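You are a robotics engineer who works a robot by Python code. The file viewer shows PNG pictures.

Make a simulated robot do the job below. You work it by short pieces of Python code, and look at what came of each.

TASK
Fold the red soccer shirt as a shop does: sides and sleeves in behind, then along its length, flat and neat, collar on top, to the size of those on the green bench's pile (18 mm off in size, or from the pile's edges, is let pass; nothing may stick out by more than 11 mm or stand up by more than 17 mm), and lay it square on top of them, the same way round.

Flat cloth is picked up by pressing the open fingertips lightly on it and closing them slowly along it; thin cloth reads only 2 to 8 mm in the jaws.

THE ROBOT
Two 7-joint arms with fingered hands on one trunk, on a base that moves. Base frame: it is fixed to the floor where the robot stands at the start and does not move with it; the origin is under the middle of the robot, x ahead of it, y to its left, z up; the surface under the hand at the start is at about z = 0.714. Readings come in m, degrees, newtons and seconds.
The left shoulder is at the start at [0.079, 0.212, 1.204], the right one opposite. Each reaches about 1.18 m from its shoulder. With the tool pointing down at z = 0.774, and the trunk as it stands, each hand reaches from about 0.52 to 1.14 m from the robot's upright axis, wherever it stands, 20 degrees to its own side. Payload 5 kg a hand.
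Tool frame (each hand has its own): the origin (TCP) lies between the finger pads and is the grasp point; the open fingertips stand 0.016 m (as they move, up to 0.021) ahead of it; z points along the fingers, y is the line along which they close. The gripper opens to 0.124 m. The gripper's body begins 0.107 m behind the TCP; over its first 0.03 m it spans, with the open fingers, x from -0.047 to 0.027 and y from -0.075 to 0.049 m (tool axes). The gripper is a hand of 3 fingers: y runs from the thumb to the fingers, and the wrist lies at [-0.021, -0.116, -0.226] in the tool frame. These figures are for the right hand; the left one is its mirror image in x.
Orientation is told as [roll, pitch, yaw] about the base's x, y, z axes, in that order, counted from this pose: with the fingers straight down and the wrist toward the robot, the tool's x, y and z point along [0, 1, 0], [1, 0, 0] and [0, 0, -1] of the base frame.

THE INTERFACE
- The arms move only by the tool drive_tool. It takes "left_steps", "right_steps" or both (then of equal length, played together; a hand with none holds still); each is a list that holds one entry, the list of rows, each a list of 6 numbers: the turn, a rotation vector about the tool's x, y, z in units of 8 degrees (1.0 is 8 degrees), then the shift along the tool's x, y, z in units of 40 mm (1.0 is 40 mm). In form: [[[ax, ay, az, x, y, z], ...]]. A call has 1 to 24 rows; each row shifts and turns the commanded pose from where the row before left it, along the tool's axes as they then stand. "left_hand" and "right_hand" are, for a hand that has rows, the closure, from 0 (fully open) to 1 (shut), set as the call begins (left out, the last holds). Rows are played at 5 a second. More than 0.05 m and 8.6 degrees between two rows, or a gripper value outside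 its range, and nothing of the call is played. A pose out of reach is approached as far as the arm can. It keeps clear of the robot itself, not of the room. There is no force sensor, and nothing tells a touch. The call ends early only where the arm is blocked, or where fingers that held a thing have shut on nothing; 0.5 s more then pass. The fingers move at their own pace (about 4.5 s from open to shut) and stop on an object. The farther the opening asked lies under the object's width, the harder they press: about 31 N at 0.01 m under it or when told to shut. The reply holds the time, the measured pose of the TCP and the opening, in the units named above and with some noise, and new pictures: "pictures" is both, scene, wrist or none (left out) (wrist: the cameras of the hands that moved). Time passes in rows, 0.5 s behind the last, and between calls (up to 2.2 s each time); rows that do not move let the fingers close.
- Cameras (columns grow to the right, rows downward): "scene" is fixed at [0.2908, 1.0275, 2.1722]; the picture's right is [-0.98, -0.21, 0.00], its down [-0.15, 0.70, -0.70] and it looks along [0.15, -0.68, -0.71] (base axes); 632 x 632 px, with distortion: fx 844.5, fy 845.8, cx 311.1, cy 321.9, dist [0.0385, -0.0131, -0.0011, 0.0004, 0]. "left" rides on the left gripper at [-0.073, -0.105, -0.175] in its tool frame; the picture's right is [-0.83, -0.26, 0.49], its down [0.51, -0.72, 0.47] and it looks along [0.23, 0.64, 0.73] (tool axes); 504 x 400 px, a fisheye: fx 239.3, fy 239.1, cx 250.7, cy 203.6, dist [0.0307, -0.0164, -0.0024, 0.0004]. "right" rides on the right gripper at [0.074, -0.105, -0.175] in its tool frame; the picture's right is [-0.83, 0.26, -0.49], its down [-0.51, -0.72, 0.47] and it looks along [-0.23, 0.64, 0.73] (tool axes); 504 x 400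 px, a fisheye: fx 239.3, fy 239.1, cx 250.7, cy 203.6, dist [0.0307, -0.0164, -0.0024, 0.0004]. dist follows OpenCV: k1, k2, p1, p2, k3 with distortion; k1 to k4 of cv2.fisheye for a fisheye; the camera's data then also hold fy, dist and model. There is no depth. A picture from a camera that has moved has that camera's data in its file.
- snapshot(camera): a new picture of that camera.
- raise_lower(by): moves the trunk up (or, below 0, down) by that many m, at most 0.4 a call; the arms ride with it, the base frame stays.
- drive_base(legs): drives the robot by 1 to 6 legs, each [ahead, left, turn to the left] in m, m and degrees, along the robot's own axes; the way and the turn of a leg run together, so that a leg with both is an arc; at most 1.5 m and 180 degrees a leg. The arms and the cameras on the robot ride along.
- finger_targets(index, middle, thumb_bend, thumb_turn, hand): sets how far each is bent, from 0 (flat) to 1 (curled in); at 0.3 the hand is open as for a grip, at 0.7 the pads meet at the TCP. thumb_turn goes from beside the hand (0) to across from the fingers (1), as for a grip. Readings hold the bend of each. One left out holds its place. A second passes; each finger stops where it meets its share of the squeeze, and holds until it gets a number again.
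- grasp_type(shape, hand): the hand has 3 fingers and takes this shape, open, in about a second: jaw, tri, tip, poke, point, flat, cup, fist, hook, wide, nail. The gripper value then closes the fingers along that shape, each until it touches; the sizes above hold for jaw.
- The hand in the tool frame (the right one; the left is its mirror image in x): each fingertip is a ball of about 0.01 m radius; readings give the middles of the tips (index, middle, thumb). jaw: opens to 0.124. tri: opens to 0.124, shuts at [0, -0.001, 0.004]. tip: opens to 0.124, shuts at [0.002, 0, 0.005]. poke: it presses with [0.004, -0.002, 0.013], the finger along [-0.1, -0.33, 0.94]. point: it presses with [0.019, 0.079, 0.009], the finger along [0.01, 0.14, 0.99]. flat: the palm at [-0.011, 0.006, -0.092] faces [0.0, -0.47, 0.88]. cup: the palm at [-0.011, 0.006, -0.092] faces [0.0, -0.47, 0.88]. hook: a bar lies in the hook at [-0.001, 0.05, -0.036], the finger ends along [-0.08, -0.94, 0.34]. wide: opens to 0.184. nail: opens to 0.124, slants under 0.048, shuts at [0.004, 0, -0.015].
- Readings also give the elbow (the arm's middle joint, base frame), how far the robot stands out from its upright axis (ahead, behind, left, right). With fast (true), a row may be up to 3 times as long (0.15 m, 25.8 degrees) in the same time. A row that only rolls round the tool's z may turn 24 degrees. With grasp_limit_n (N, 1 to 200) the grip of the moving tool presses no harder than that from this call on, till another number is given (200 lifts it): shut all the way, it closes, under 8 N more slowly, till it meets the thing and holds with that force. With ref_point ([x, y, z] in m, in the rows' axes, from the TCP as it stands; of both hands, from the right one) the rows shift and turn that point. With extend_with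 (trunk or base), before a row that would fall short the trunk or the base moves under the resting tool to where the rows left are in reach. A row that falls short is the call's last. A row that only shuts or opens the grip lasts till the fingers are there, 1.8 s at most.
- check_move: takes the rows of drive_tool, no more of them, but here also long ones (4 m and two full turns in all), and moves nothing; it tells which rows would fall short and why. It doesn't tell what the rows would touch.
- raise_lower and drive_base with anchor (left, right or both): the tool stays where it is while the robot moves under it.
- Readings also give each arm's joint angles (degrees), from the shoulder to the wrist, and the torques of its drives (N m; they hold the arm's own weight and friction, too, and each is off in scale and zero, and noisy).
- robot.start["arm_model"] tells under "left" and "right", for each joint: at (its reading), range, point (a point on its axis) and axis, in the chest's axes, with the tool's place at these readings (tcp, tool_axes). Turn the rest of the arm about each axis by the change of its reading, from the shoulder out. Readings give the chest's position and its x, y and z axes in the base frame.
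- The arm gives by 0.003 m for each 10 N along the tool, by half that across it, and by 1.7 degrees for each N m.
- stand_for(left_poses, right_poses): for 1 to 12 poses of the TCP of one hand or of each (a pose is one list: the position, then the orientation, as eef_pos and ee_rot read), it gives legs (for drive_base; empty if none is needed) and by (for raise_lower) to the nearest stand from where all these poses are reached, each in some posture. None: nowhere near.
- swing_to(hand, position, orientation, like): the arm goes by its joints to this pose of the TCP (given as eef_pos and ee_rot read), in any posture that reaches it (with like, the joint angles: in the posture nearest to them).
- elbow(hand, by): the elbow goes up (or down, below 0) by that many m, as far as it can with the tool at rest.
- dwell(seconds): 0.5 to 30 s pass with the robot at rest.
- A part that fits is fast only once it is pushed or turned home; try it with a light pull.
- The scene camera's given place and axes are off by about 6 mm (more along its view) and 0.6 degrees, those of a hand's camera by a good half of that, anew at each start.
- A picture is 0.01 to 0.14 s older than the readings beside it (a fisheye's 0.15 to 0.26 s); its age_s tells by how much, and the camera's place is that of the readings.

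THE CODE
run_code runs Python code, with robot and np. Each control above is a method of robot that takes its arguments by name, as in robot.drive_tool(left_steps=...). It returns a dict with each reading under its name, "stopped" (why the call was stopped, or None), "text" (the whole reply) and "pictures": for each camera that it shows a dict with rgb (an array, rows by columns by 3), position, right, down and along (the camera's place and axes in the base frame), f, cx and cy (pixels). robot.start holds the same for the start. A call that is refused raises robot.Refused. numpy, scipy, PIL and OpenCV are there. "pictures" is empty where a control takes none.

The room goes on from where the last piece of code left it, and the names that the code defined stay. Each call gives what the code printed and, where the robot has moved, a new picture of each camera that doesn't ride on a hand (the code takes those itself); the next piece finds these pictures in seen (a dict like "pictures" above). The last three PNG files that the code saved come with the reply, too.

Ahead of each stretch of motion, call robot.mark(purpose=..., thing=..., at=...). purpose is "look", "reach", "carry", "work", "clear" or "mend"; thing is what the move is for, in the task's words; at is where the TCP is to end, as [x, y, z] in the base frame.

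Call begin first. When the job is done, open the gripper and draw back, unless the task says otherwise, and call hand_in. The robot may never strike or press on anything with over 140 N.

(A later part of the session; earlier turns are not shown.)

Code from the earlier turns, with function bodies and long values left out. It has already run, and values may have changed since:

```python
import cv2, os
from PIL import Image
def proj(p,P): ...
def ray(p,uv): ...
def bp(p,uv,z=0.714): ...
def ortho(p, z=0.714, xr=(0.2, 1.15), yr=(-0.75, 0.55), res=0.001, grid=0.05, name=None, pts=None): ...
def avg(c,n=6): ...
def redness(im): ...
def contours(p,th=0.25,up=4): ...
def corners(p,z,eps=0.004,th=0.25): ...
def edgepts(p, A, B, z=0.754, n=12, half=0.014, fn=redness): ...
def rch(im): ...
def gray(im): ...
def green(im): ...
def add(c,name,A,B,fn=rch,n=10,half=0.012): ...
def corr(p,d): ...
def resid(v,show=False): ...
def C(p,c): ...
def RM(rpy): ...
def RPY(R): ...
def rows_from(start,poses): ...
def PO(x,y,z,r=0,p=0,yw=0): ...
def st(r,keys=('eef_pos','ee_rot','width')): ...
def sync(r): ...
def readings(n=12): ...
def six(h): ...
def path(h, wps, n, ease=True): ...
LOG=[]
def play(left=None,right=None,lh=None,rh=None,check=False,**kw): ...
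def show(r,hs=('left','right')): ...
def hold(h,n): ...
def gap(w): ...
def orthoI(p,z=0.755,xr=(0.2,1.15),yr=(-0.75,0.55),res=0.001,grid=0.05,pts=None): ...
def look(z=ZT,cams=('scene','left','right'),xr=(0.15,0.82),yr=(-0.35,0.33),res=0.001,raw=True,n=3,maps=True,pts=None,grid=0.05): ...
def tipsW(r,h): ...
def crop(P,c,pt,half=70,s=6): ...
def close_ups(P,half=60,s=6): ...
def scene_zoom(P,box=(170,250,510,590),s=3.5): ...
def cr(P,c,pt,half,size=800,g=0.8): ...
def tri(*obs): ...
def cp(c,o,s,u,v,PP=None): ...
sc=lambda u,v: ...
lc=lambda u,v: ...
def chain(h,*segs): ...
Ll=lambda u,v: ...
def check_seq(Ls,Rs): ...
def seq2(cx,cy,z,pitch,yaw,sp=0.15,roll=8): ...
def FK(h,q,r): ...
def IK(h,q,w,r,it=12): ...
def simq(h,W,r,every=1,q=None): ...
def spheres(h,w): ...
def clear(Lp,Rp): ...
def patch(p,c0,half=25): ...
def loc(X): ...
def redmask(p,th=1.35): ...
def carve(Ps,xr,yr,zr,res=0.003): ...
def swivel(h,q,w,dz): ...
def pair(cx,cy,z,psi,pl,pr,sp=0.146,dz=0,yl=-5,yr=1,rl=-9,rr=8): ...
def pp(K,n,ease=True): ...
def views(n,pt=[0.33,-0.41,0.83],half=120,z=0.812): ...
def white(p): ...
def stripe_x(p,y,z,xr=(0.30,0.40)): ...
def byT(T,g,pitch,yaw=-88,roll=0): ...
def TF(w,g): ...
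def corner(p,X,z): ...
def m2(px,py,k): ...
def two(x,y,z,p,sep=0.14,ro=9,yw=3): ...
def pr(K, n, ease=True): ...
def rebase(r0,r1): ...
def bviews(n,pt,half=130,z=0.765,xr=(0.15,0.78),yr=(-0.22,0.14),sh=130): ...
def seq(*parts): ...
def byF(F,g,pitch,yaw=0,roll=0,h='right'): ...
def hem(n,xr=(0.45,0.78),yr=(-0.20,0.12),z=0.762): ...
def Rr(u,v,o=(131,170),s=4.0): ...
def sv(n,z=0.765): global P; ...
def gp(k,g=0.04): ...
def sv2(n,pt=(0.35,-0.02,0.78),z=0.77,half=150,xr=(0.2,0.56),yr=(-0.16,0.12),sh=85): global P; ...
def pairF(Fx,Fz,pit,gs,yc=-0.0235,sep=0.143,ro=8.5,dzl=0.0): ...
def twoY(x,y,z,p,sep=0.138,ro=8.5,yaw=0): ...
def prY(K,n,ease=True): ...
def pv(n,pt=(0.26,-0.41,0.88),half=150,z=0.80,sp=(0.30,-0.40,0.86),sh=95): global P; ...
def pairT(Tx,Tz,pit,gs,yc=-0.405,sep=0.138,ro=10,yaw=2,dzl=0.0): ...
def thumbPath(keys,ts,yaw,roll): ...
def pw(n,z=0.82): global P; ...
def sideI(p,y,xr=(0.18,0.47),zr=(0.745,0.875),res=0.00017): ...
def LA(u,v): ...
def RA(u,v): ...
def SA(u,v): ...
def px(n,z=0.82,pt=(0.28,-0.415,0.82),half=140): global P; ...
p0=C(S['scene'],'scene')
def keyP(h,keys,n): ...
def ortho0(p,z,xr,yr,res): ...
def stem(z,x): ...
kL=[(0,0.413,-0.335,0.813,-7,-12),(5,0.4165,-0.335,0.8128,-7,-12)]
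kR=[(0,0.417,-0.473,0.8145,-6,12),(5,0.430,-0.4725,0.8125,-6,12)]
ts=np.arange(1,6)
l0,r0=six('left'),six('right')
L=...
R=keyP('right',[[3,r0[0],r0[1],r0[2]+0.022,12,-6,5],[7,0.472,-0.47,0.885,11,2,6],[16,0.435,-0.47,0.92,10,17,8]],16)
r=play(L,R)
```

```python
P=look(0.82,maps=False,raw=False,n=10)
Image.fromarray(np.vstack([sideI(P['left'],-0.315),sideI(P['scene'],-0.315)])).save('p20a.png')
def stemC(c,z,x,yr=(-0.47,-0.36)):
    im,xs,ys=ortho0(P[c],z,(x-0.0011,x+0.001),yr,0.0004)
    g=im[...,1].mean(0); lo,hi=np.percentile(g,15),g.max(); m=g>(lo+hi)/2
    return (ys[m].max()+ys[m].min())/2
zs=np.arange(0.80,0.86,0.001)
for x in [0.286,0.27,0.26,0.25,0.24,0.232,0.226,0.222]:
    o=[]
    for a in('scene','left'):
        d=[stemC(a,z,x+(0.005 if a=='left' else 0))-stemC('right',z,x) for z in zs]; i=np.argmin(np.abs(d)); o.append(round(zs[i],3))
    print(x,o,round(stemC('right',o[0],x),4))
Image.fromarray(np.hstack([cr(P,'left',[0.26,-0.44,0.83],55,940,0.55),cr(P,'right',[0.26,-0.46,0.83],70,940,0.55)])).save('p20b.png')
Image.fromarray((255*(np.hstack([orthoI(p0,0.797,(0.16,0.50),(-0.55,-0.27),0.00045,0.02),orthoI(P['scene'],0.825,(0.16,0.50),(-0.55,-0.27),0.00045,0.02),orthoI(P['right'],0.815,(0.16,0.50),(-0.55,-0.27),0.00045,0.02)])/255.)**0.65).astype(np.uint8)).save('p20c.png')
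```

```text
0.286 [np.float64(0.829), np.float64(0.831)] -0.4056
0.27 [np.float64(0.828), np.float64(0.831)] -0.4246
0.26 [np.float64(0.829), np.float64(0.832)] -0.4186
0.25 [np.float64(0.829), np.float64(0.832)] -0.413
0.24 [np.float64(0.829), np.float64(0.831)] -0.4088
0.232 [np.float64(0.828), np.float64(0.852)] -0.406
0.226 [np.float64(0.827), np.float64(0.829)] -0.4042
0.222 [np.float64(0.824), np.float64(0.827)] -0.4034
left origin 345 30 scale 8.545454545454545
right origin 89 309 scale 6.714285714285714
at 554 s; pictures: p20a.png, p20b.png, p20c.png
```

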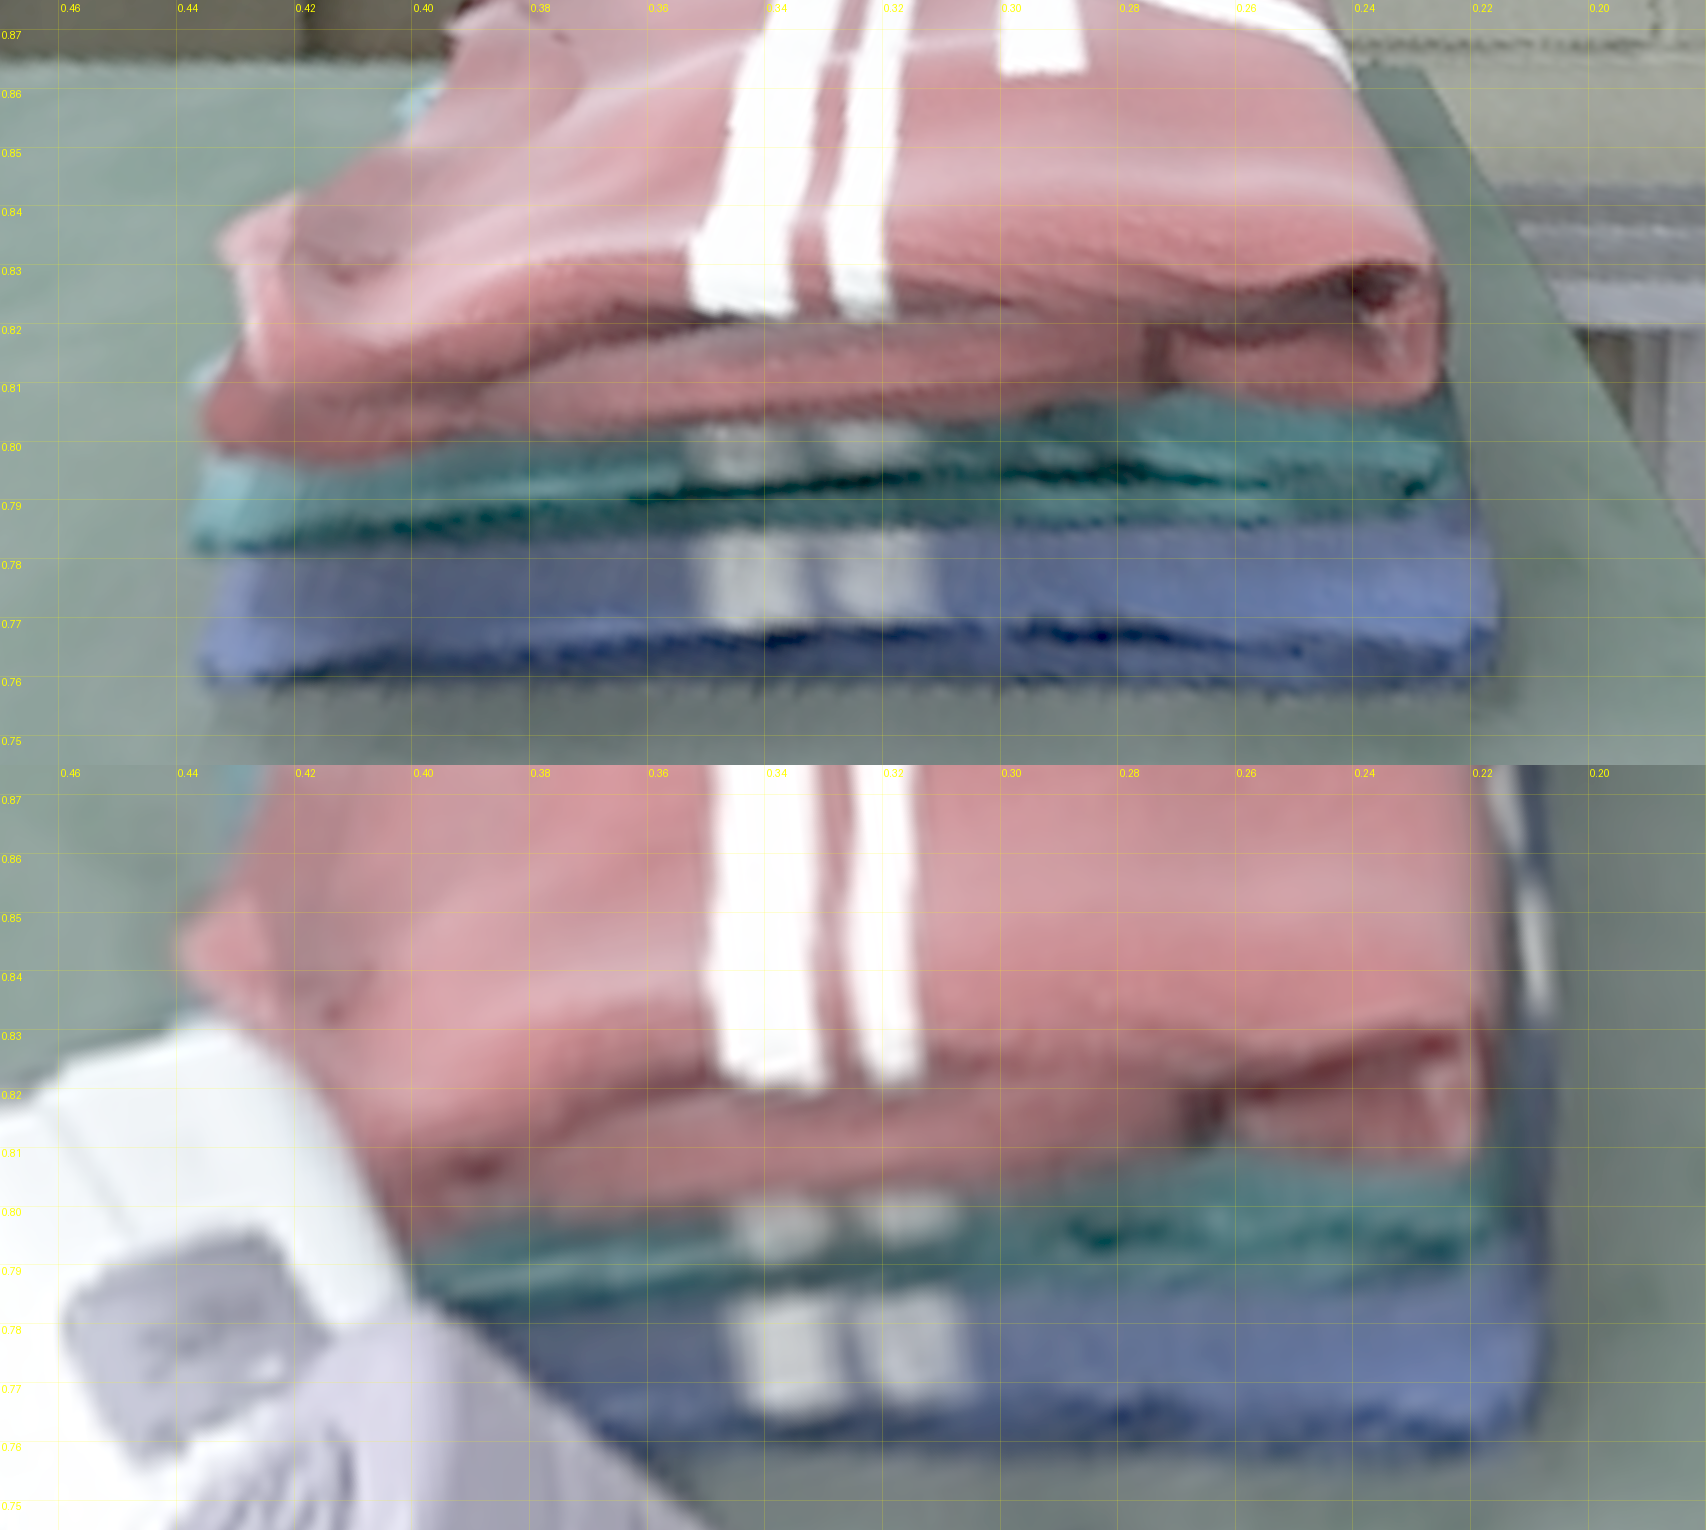

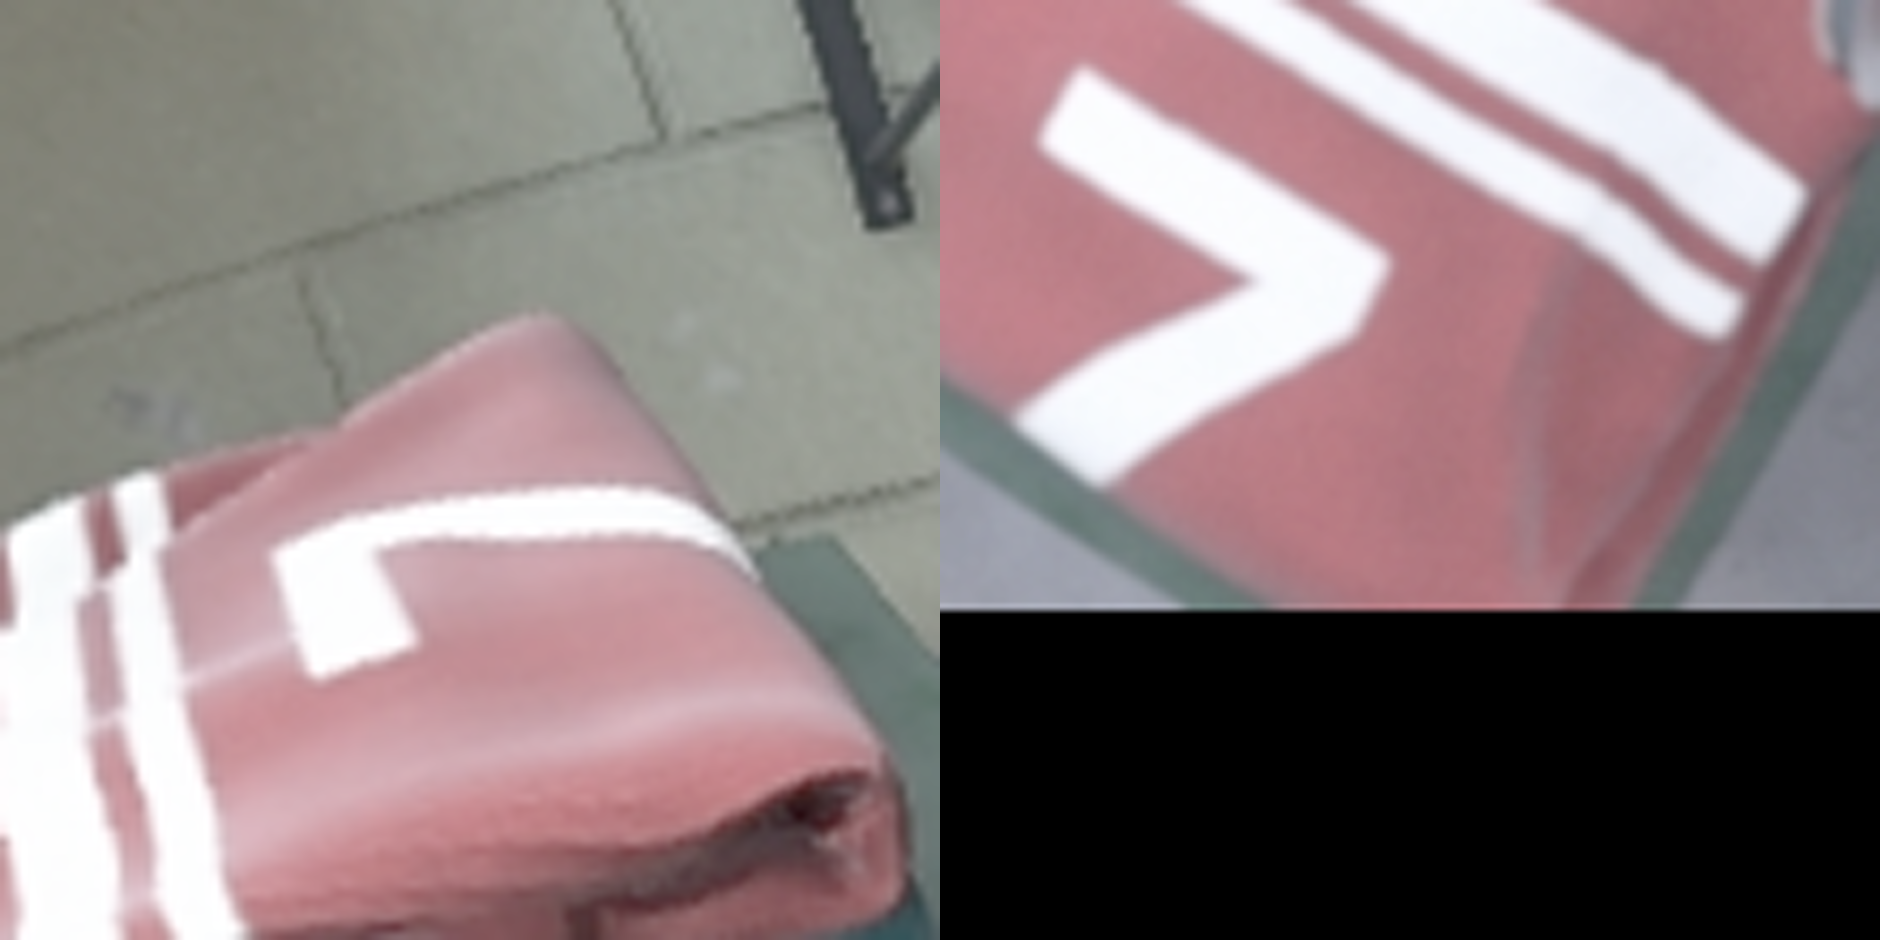

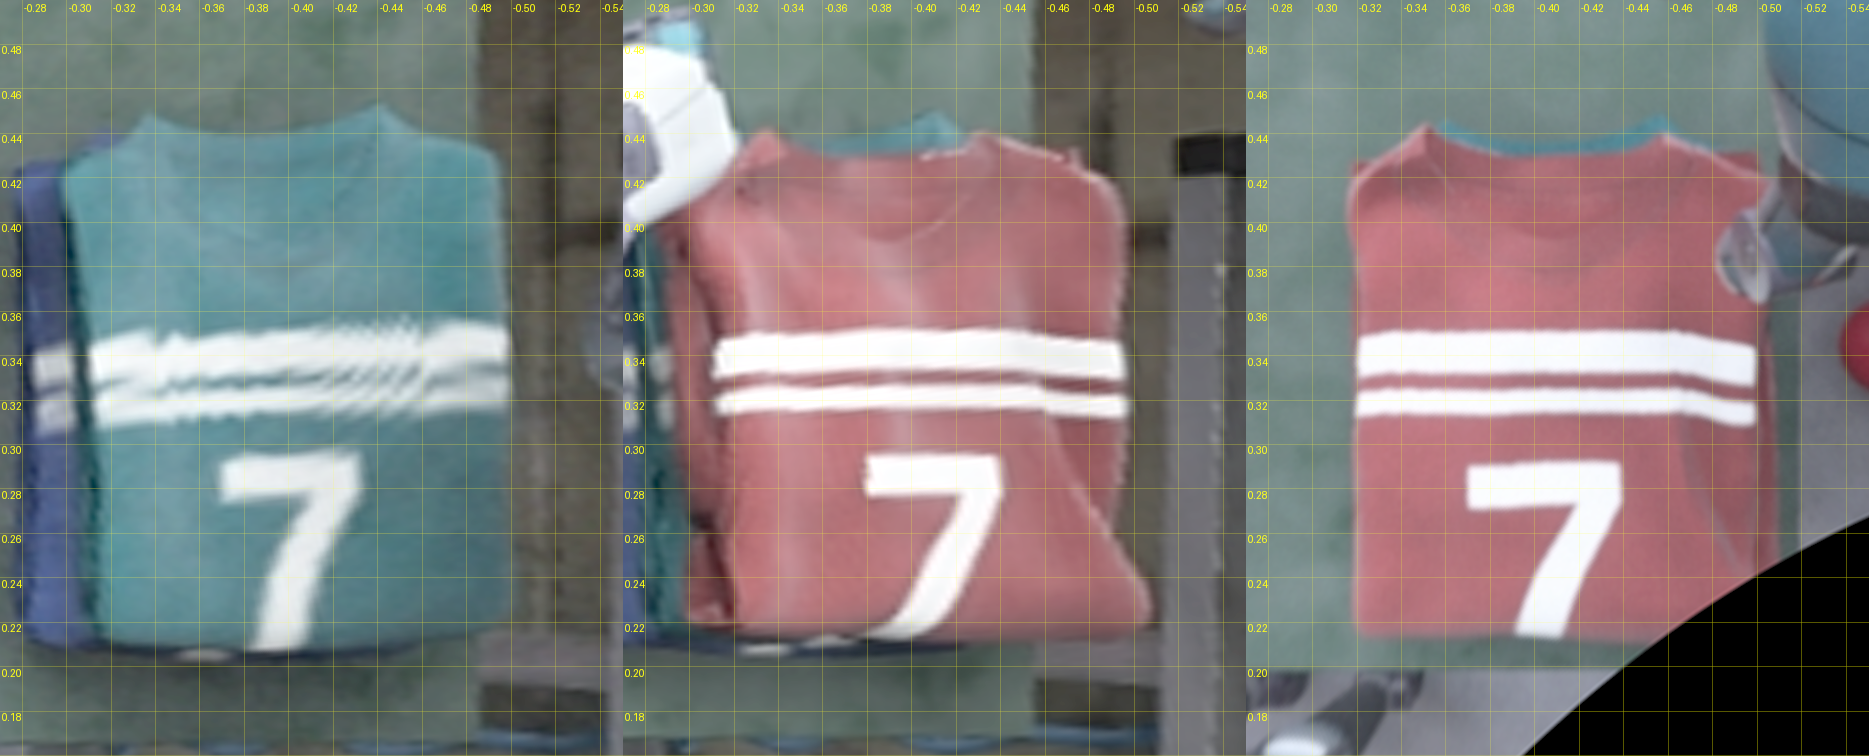

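View /workdir/runs/start0/y1c.png

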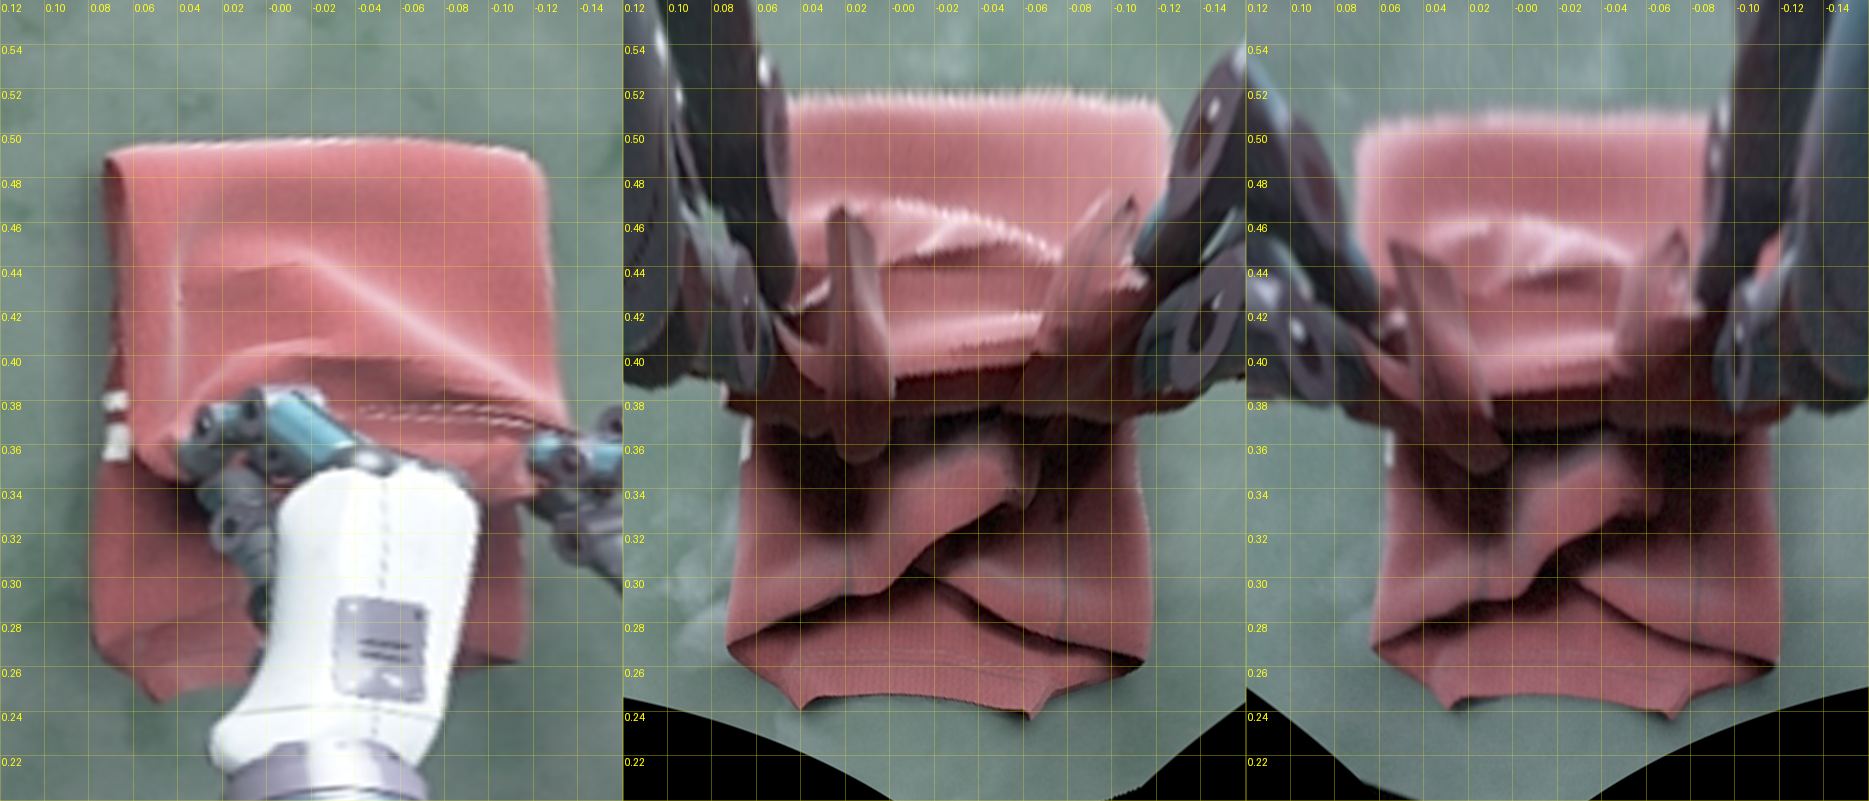

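View /workdir/runs/start0/y5c.png

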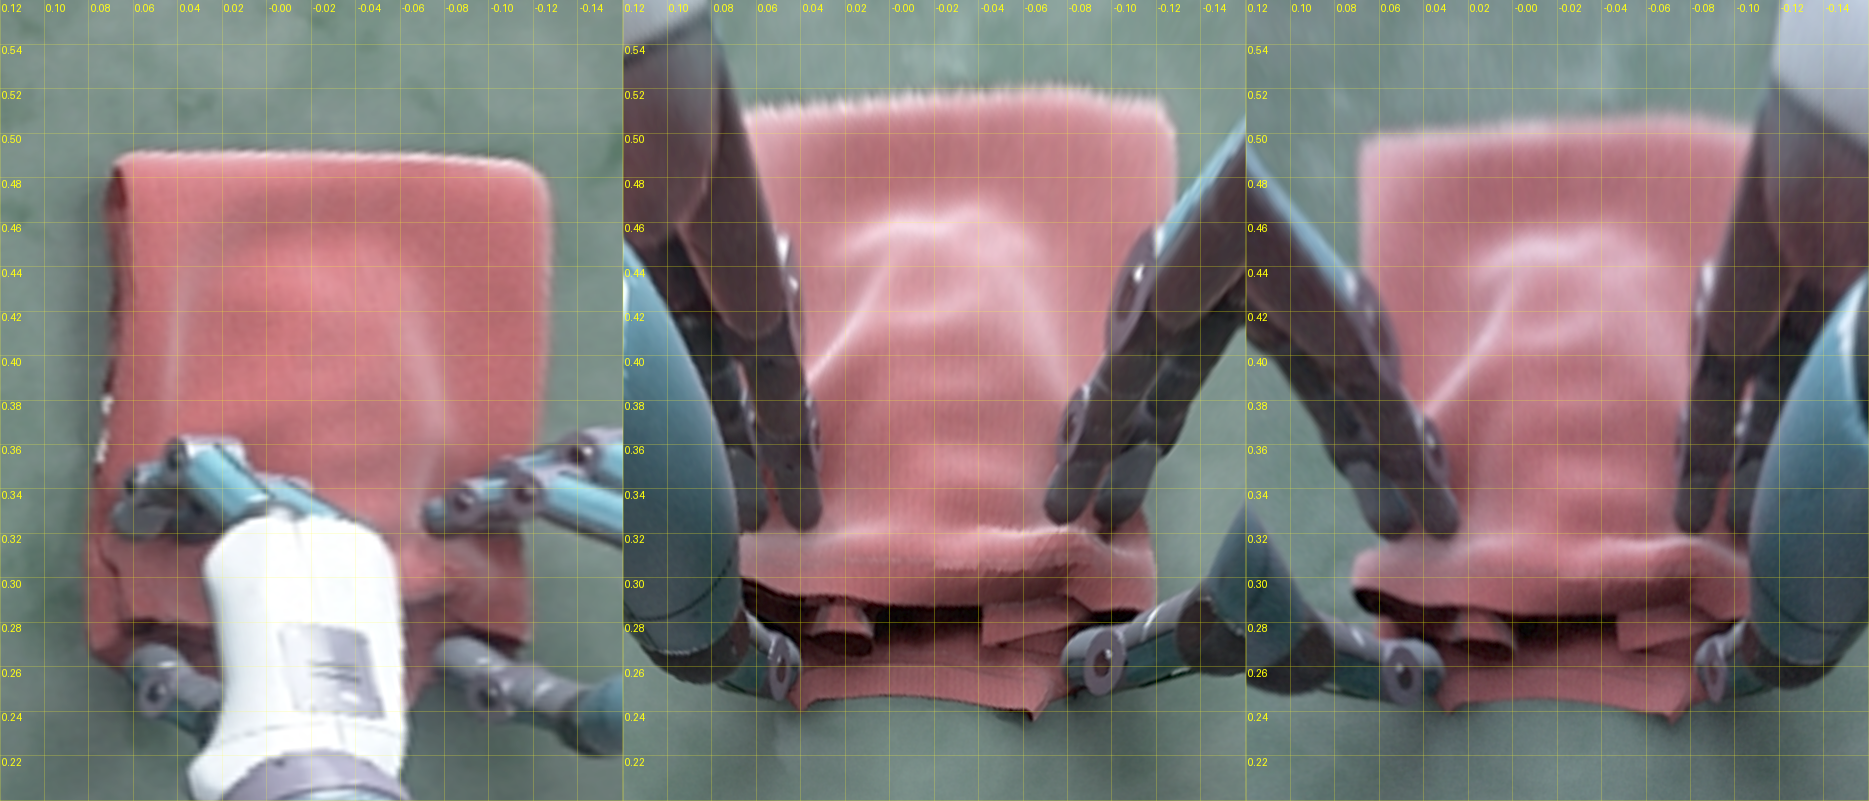

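View /workdir/runs/start0/w51.png

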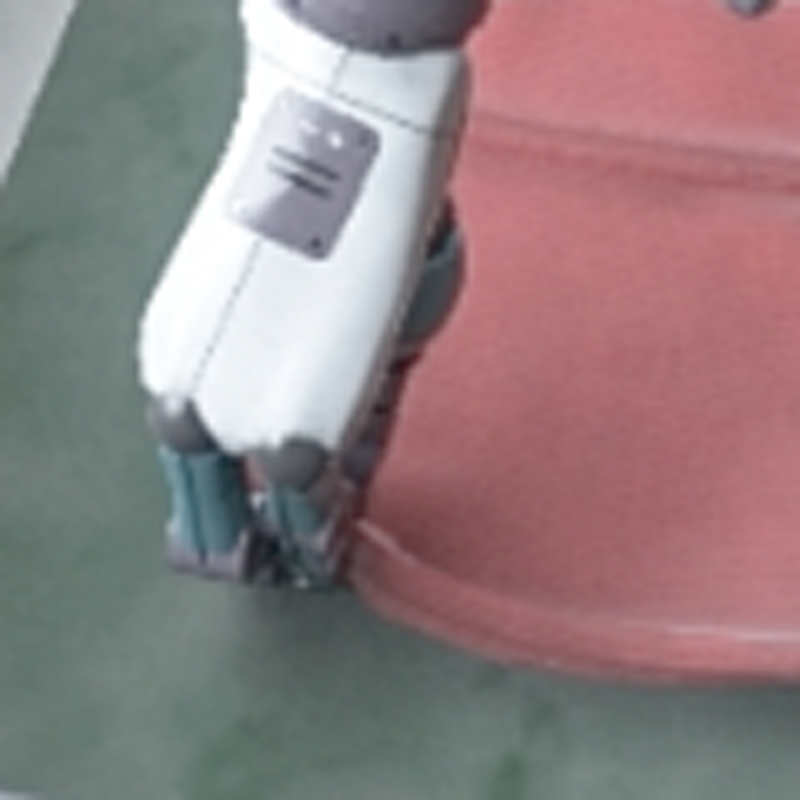

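```python
Image.fromarray(np.hstack([cr(P,'left',[0.42,-0.39,0.815],45,940,0.55),cr(P,'right',[0.425,-0.405,0.815],55,940,0.55)])).save('p21a.png')
Image.fromarray(cr(P,'scene',[0.41,-0.405,0.815],36,1000,0.6)).save('p21b.png')
Image.fromarray((255*(orthoI(P['right'],0.812,(0.33,0.47),(-0.53,-0.29),0.00014,0.01)/255.)**0.8).astype(np.uint8)).save('p21c.png')
```

```text
left origin 264 92 scale 10.444444444444445
right origin 130 191 scale 8.545454545454545
scene origin 359 252 scale 13.88888888888889
at 554 s; pictures: p21a.png, p21b.png, p21c.png
```

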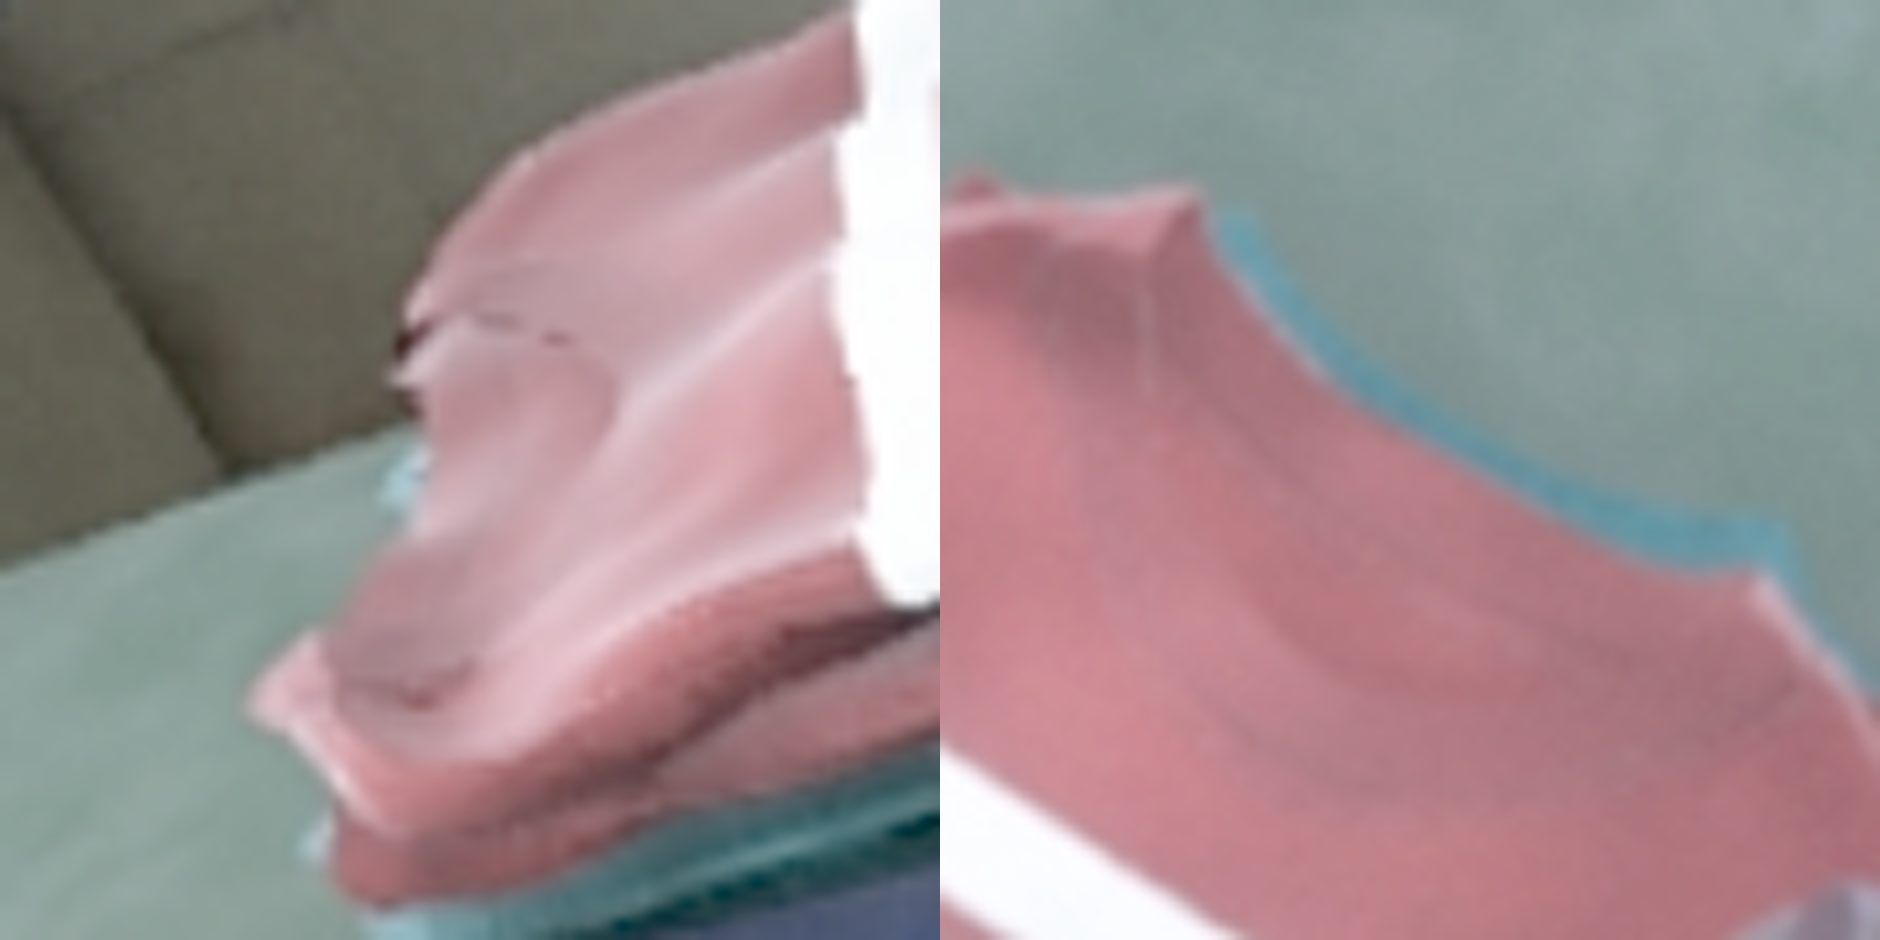

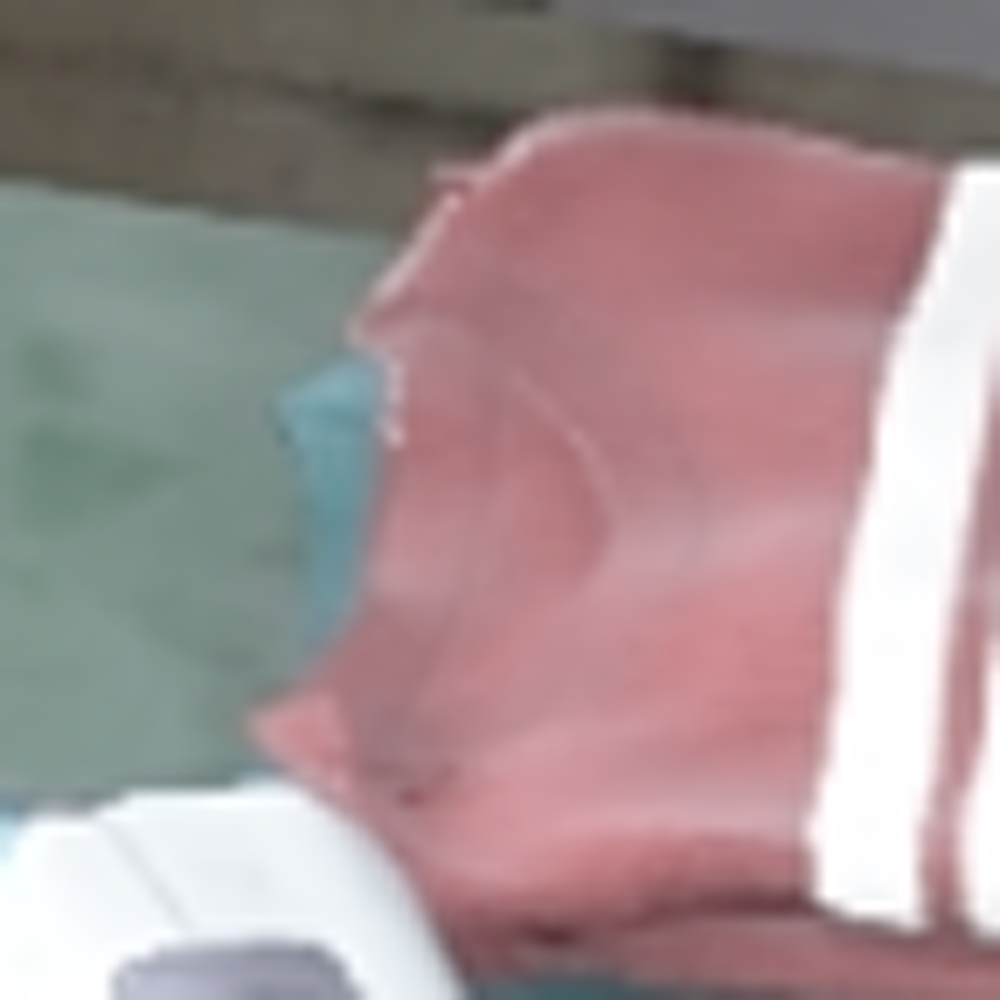

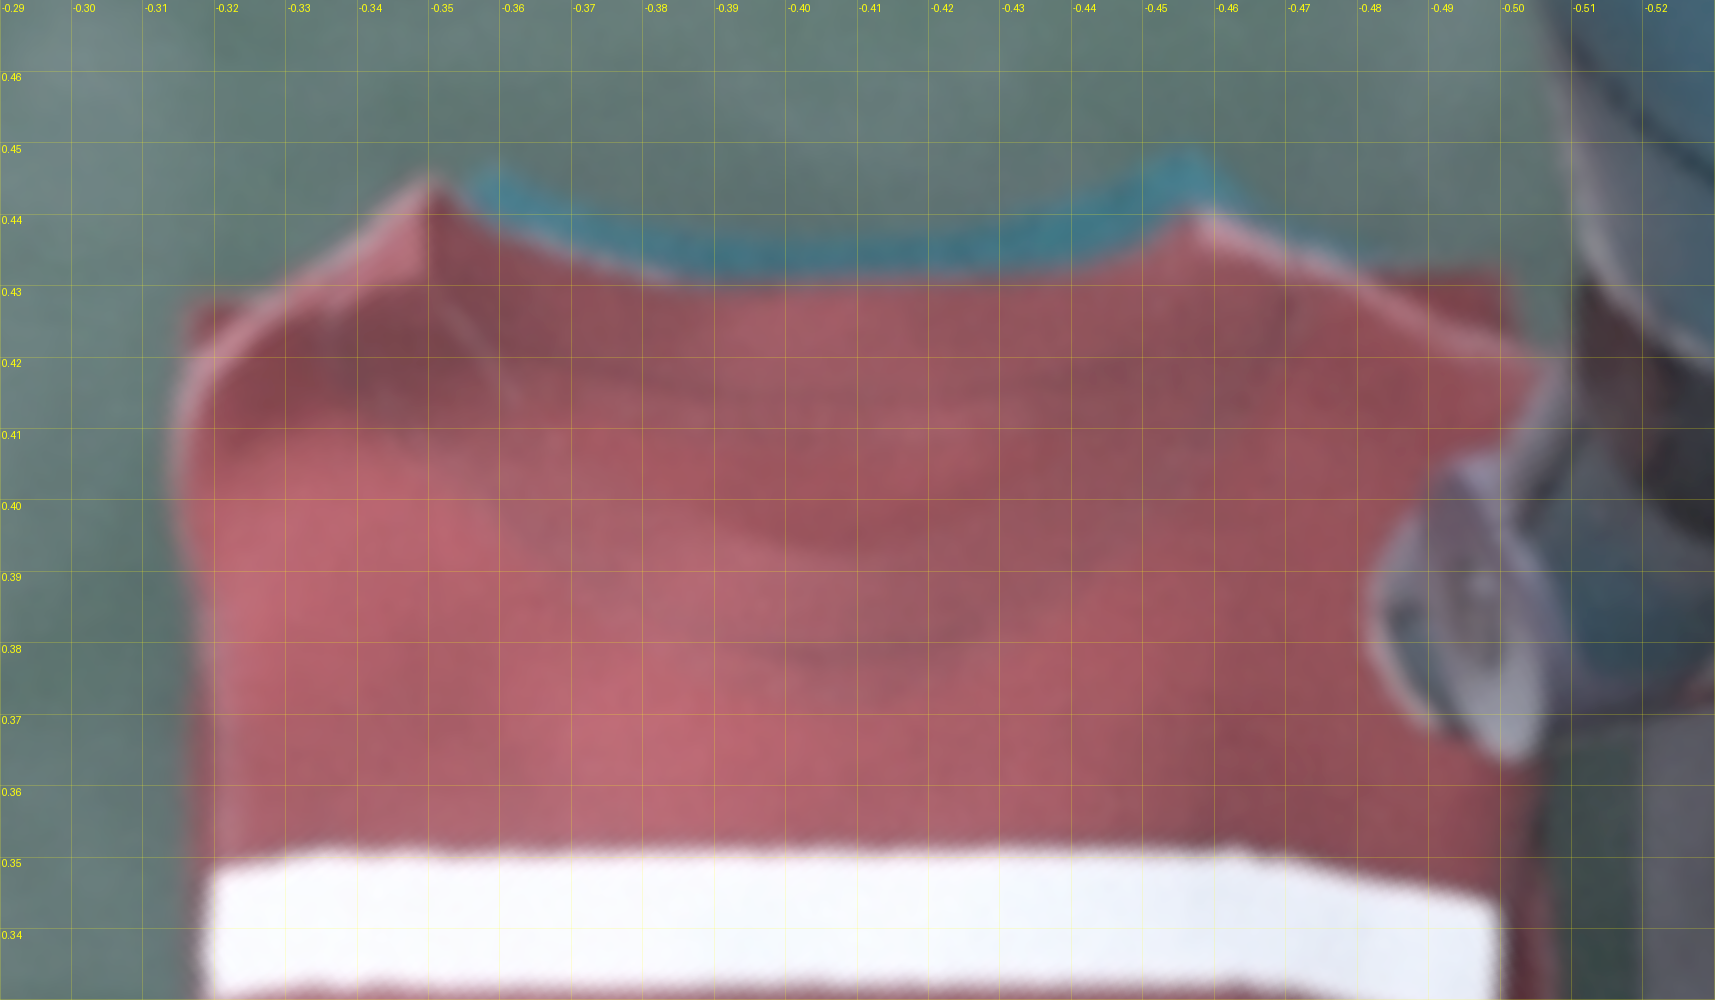

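```python
pl=C(avg('left',16),'left')
u,v=proj(pl,np.array([0.26,-0.318,0.812])).round().astype(int)
im=pl['rgb'][v-22:v+22,u-44:u+44].astype(np.float32)
im=cv2.resize(im,None,fx=20,fy=20,interpolation=cv2.INTER_LANCZOS4); im=np.clip(im/im[...,0].max(),0,1)**0.55
Image.fromarray((255*im).astype(np.uint8)).save('p22a.png')
```

```text
at 554 s; pictures: p22a.png
```

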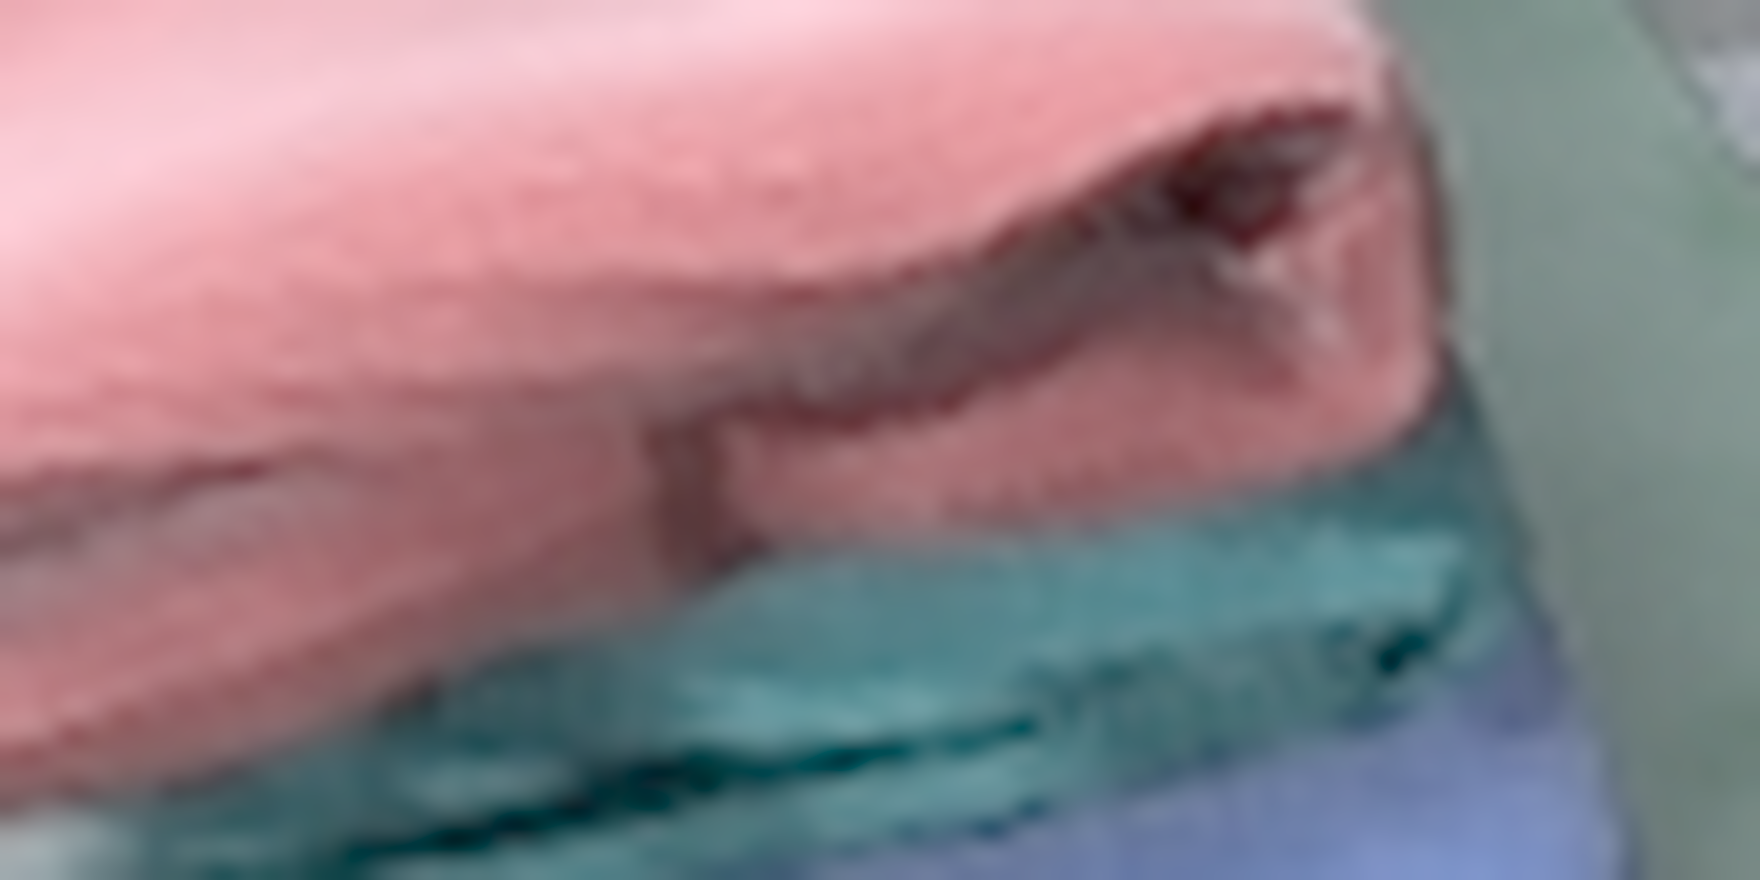

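```python
for q in LOG[-11:]:
    print(q['clock'],[ (tipsW(q,h)[[0,2]].round(4).tolist(),q[h+'_width'],q[h+'_ee_rot']) for h in('left','right') if h+'_fingertips' in q])
```

```text
524.9 [([[0.516, -0.347, 0.8312], [0.4183, -0.3372, 0.8181]], 0.0794, [-12.2, -7.6, -1.0]), ([[0.5115, -0.4521, 0.8298], [0.4124, -0.4683, 0.8154]], 0.0797, [12.3, -7.6, 4.7])]
528.9 [([[0.4451, -0.2173, 0.8515], [0.4071, -0.1282, 0.8254]], 0.08, [0.3, -16.3, -62.1]), ([[0.4867, -0.4543, 0.892], [0.3905, -0.4756, 0.912]], 0.079, [10.3, 11.7, 7.7])]
532.1 [([[0.2593, -0.3601, 0.8679], [0.2062, -0.3514, 0.8656]], 0.0326, [-10.5, -2.1, -0.9]), ([[0.2639, -0.472, 0.8645], [0.2114, -0.4842, 0.8632]], 0.0323, [10.4, -2.1, 4.9])]
533.6 [([[0.2592, -0.3597, 0.8267], [0.2064, -0.3509, 0.8222]], 0.0326, [-10.4, -4.5, -1.0]), ([[0.2639, -0.4697, 0.8238], [0.2114, -0.4818, 0.8215]], 0.0323, [10.6, -3.3, 4.8])]
536.0 [([[0.2463, -0.3601, 0.8255], [0.2299, -0.3503, 0.8242]], 0.0, [-10.4, -4.4, -1.0]), ([[0.2499, -0.4714, 0.8227], [0.2335, -0.4802, 0.8226]], 0.0, [10.6, -3.3, 4.9])]
538.1 [([[0.2285, -0.3592, 0.8483], [0.2121, -0.3494, 0.847]], 0.0, [-10.4, -4.4, -1.0]), ([[0.2317, -0.4724, 0.8466], [0.213, -0.4809, 0.8465]], 0.0, [10.6, -3.3, 4.9])]
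541.6 [([[0.3053, -0.353, 0.8857], [0.2045, -0.344, 0.8917]], 0.0803, [-11.3, 4.0, -1.0]), ([[0.3068, -0.4635, 0.8832], [0.2071, -0.4794, 0.892]], 0.08, [10.9, 5.1, 4.8])]
544.5 [([[0.4777, -0.3526, 0.8327], [0.3776, -0.3439, 0.8193]], 0.0806, [-12.2, -6.9, -0.9]), ([[0.4813, -0.45, 0.8299], [0.3814, -0.4674, 0.8187]], 0.0803, [12.2, -5.8, 4.9])]
547.7 [([[0.5126, -0.3452, 0.8298], [0.4125, -0.3366, 0.8166]], 0.079, [-12.2, -6.8, -0.8]), ([[0.5161, -0.4548, 0.8271], [0.4162, -0.4722, 0.8161]], 0.0848, [12.2, -5.7, 4.9])]
549.1 [([[0.5153, -0.3452, 0.8297], [0.4152, -0.3365, 0.8165]], 0.0794, [-12.2, -6.8, -0.9]), ([[0.5285, -0.4552, 0.8252], [0.4291, -0.4731, 0.8145]], 0.0794, [12.2, -5.6, 4.9])]
553.7 [([[0.4466, -0.2183, 0.8581], [0.407, -0.1293, 0.8301]], 0.079, [-0.1, -16.2, -61.7]), ([[0.4805, -0.4543, 0.904], [0.3858, -0.4764, 0.9332]], 0.0794, [10.0, 17.0, 7.6])]
at 554 s; pictures: none, as the robot has not moved
```

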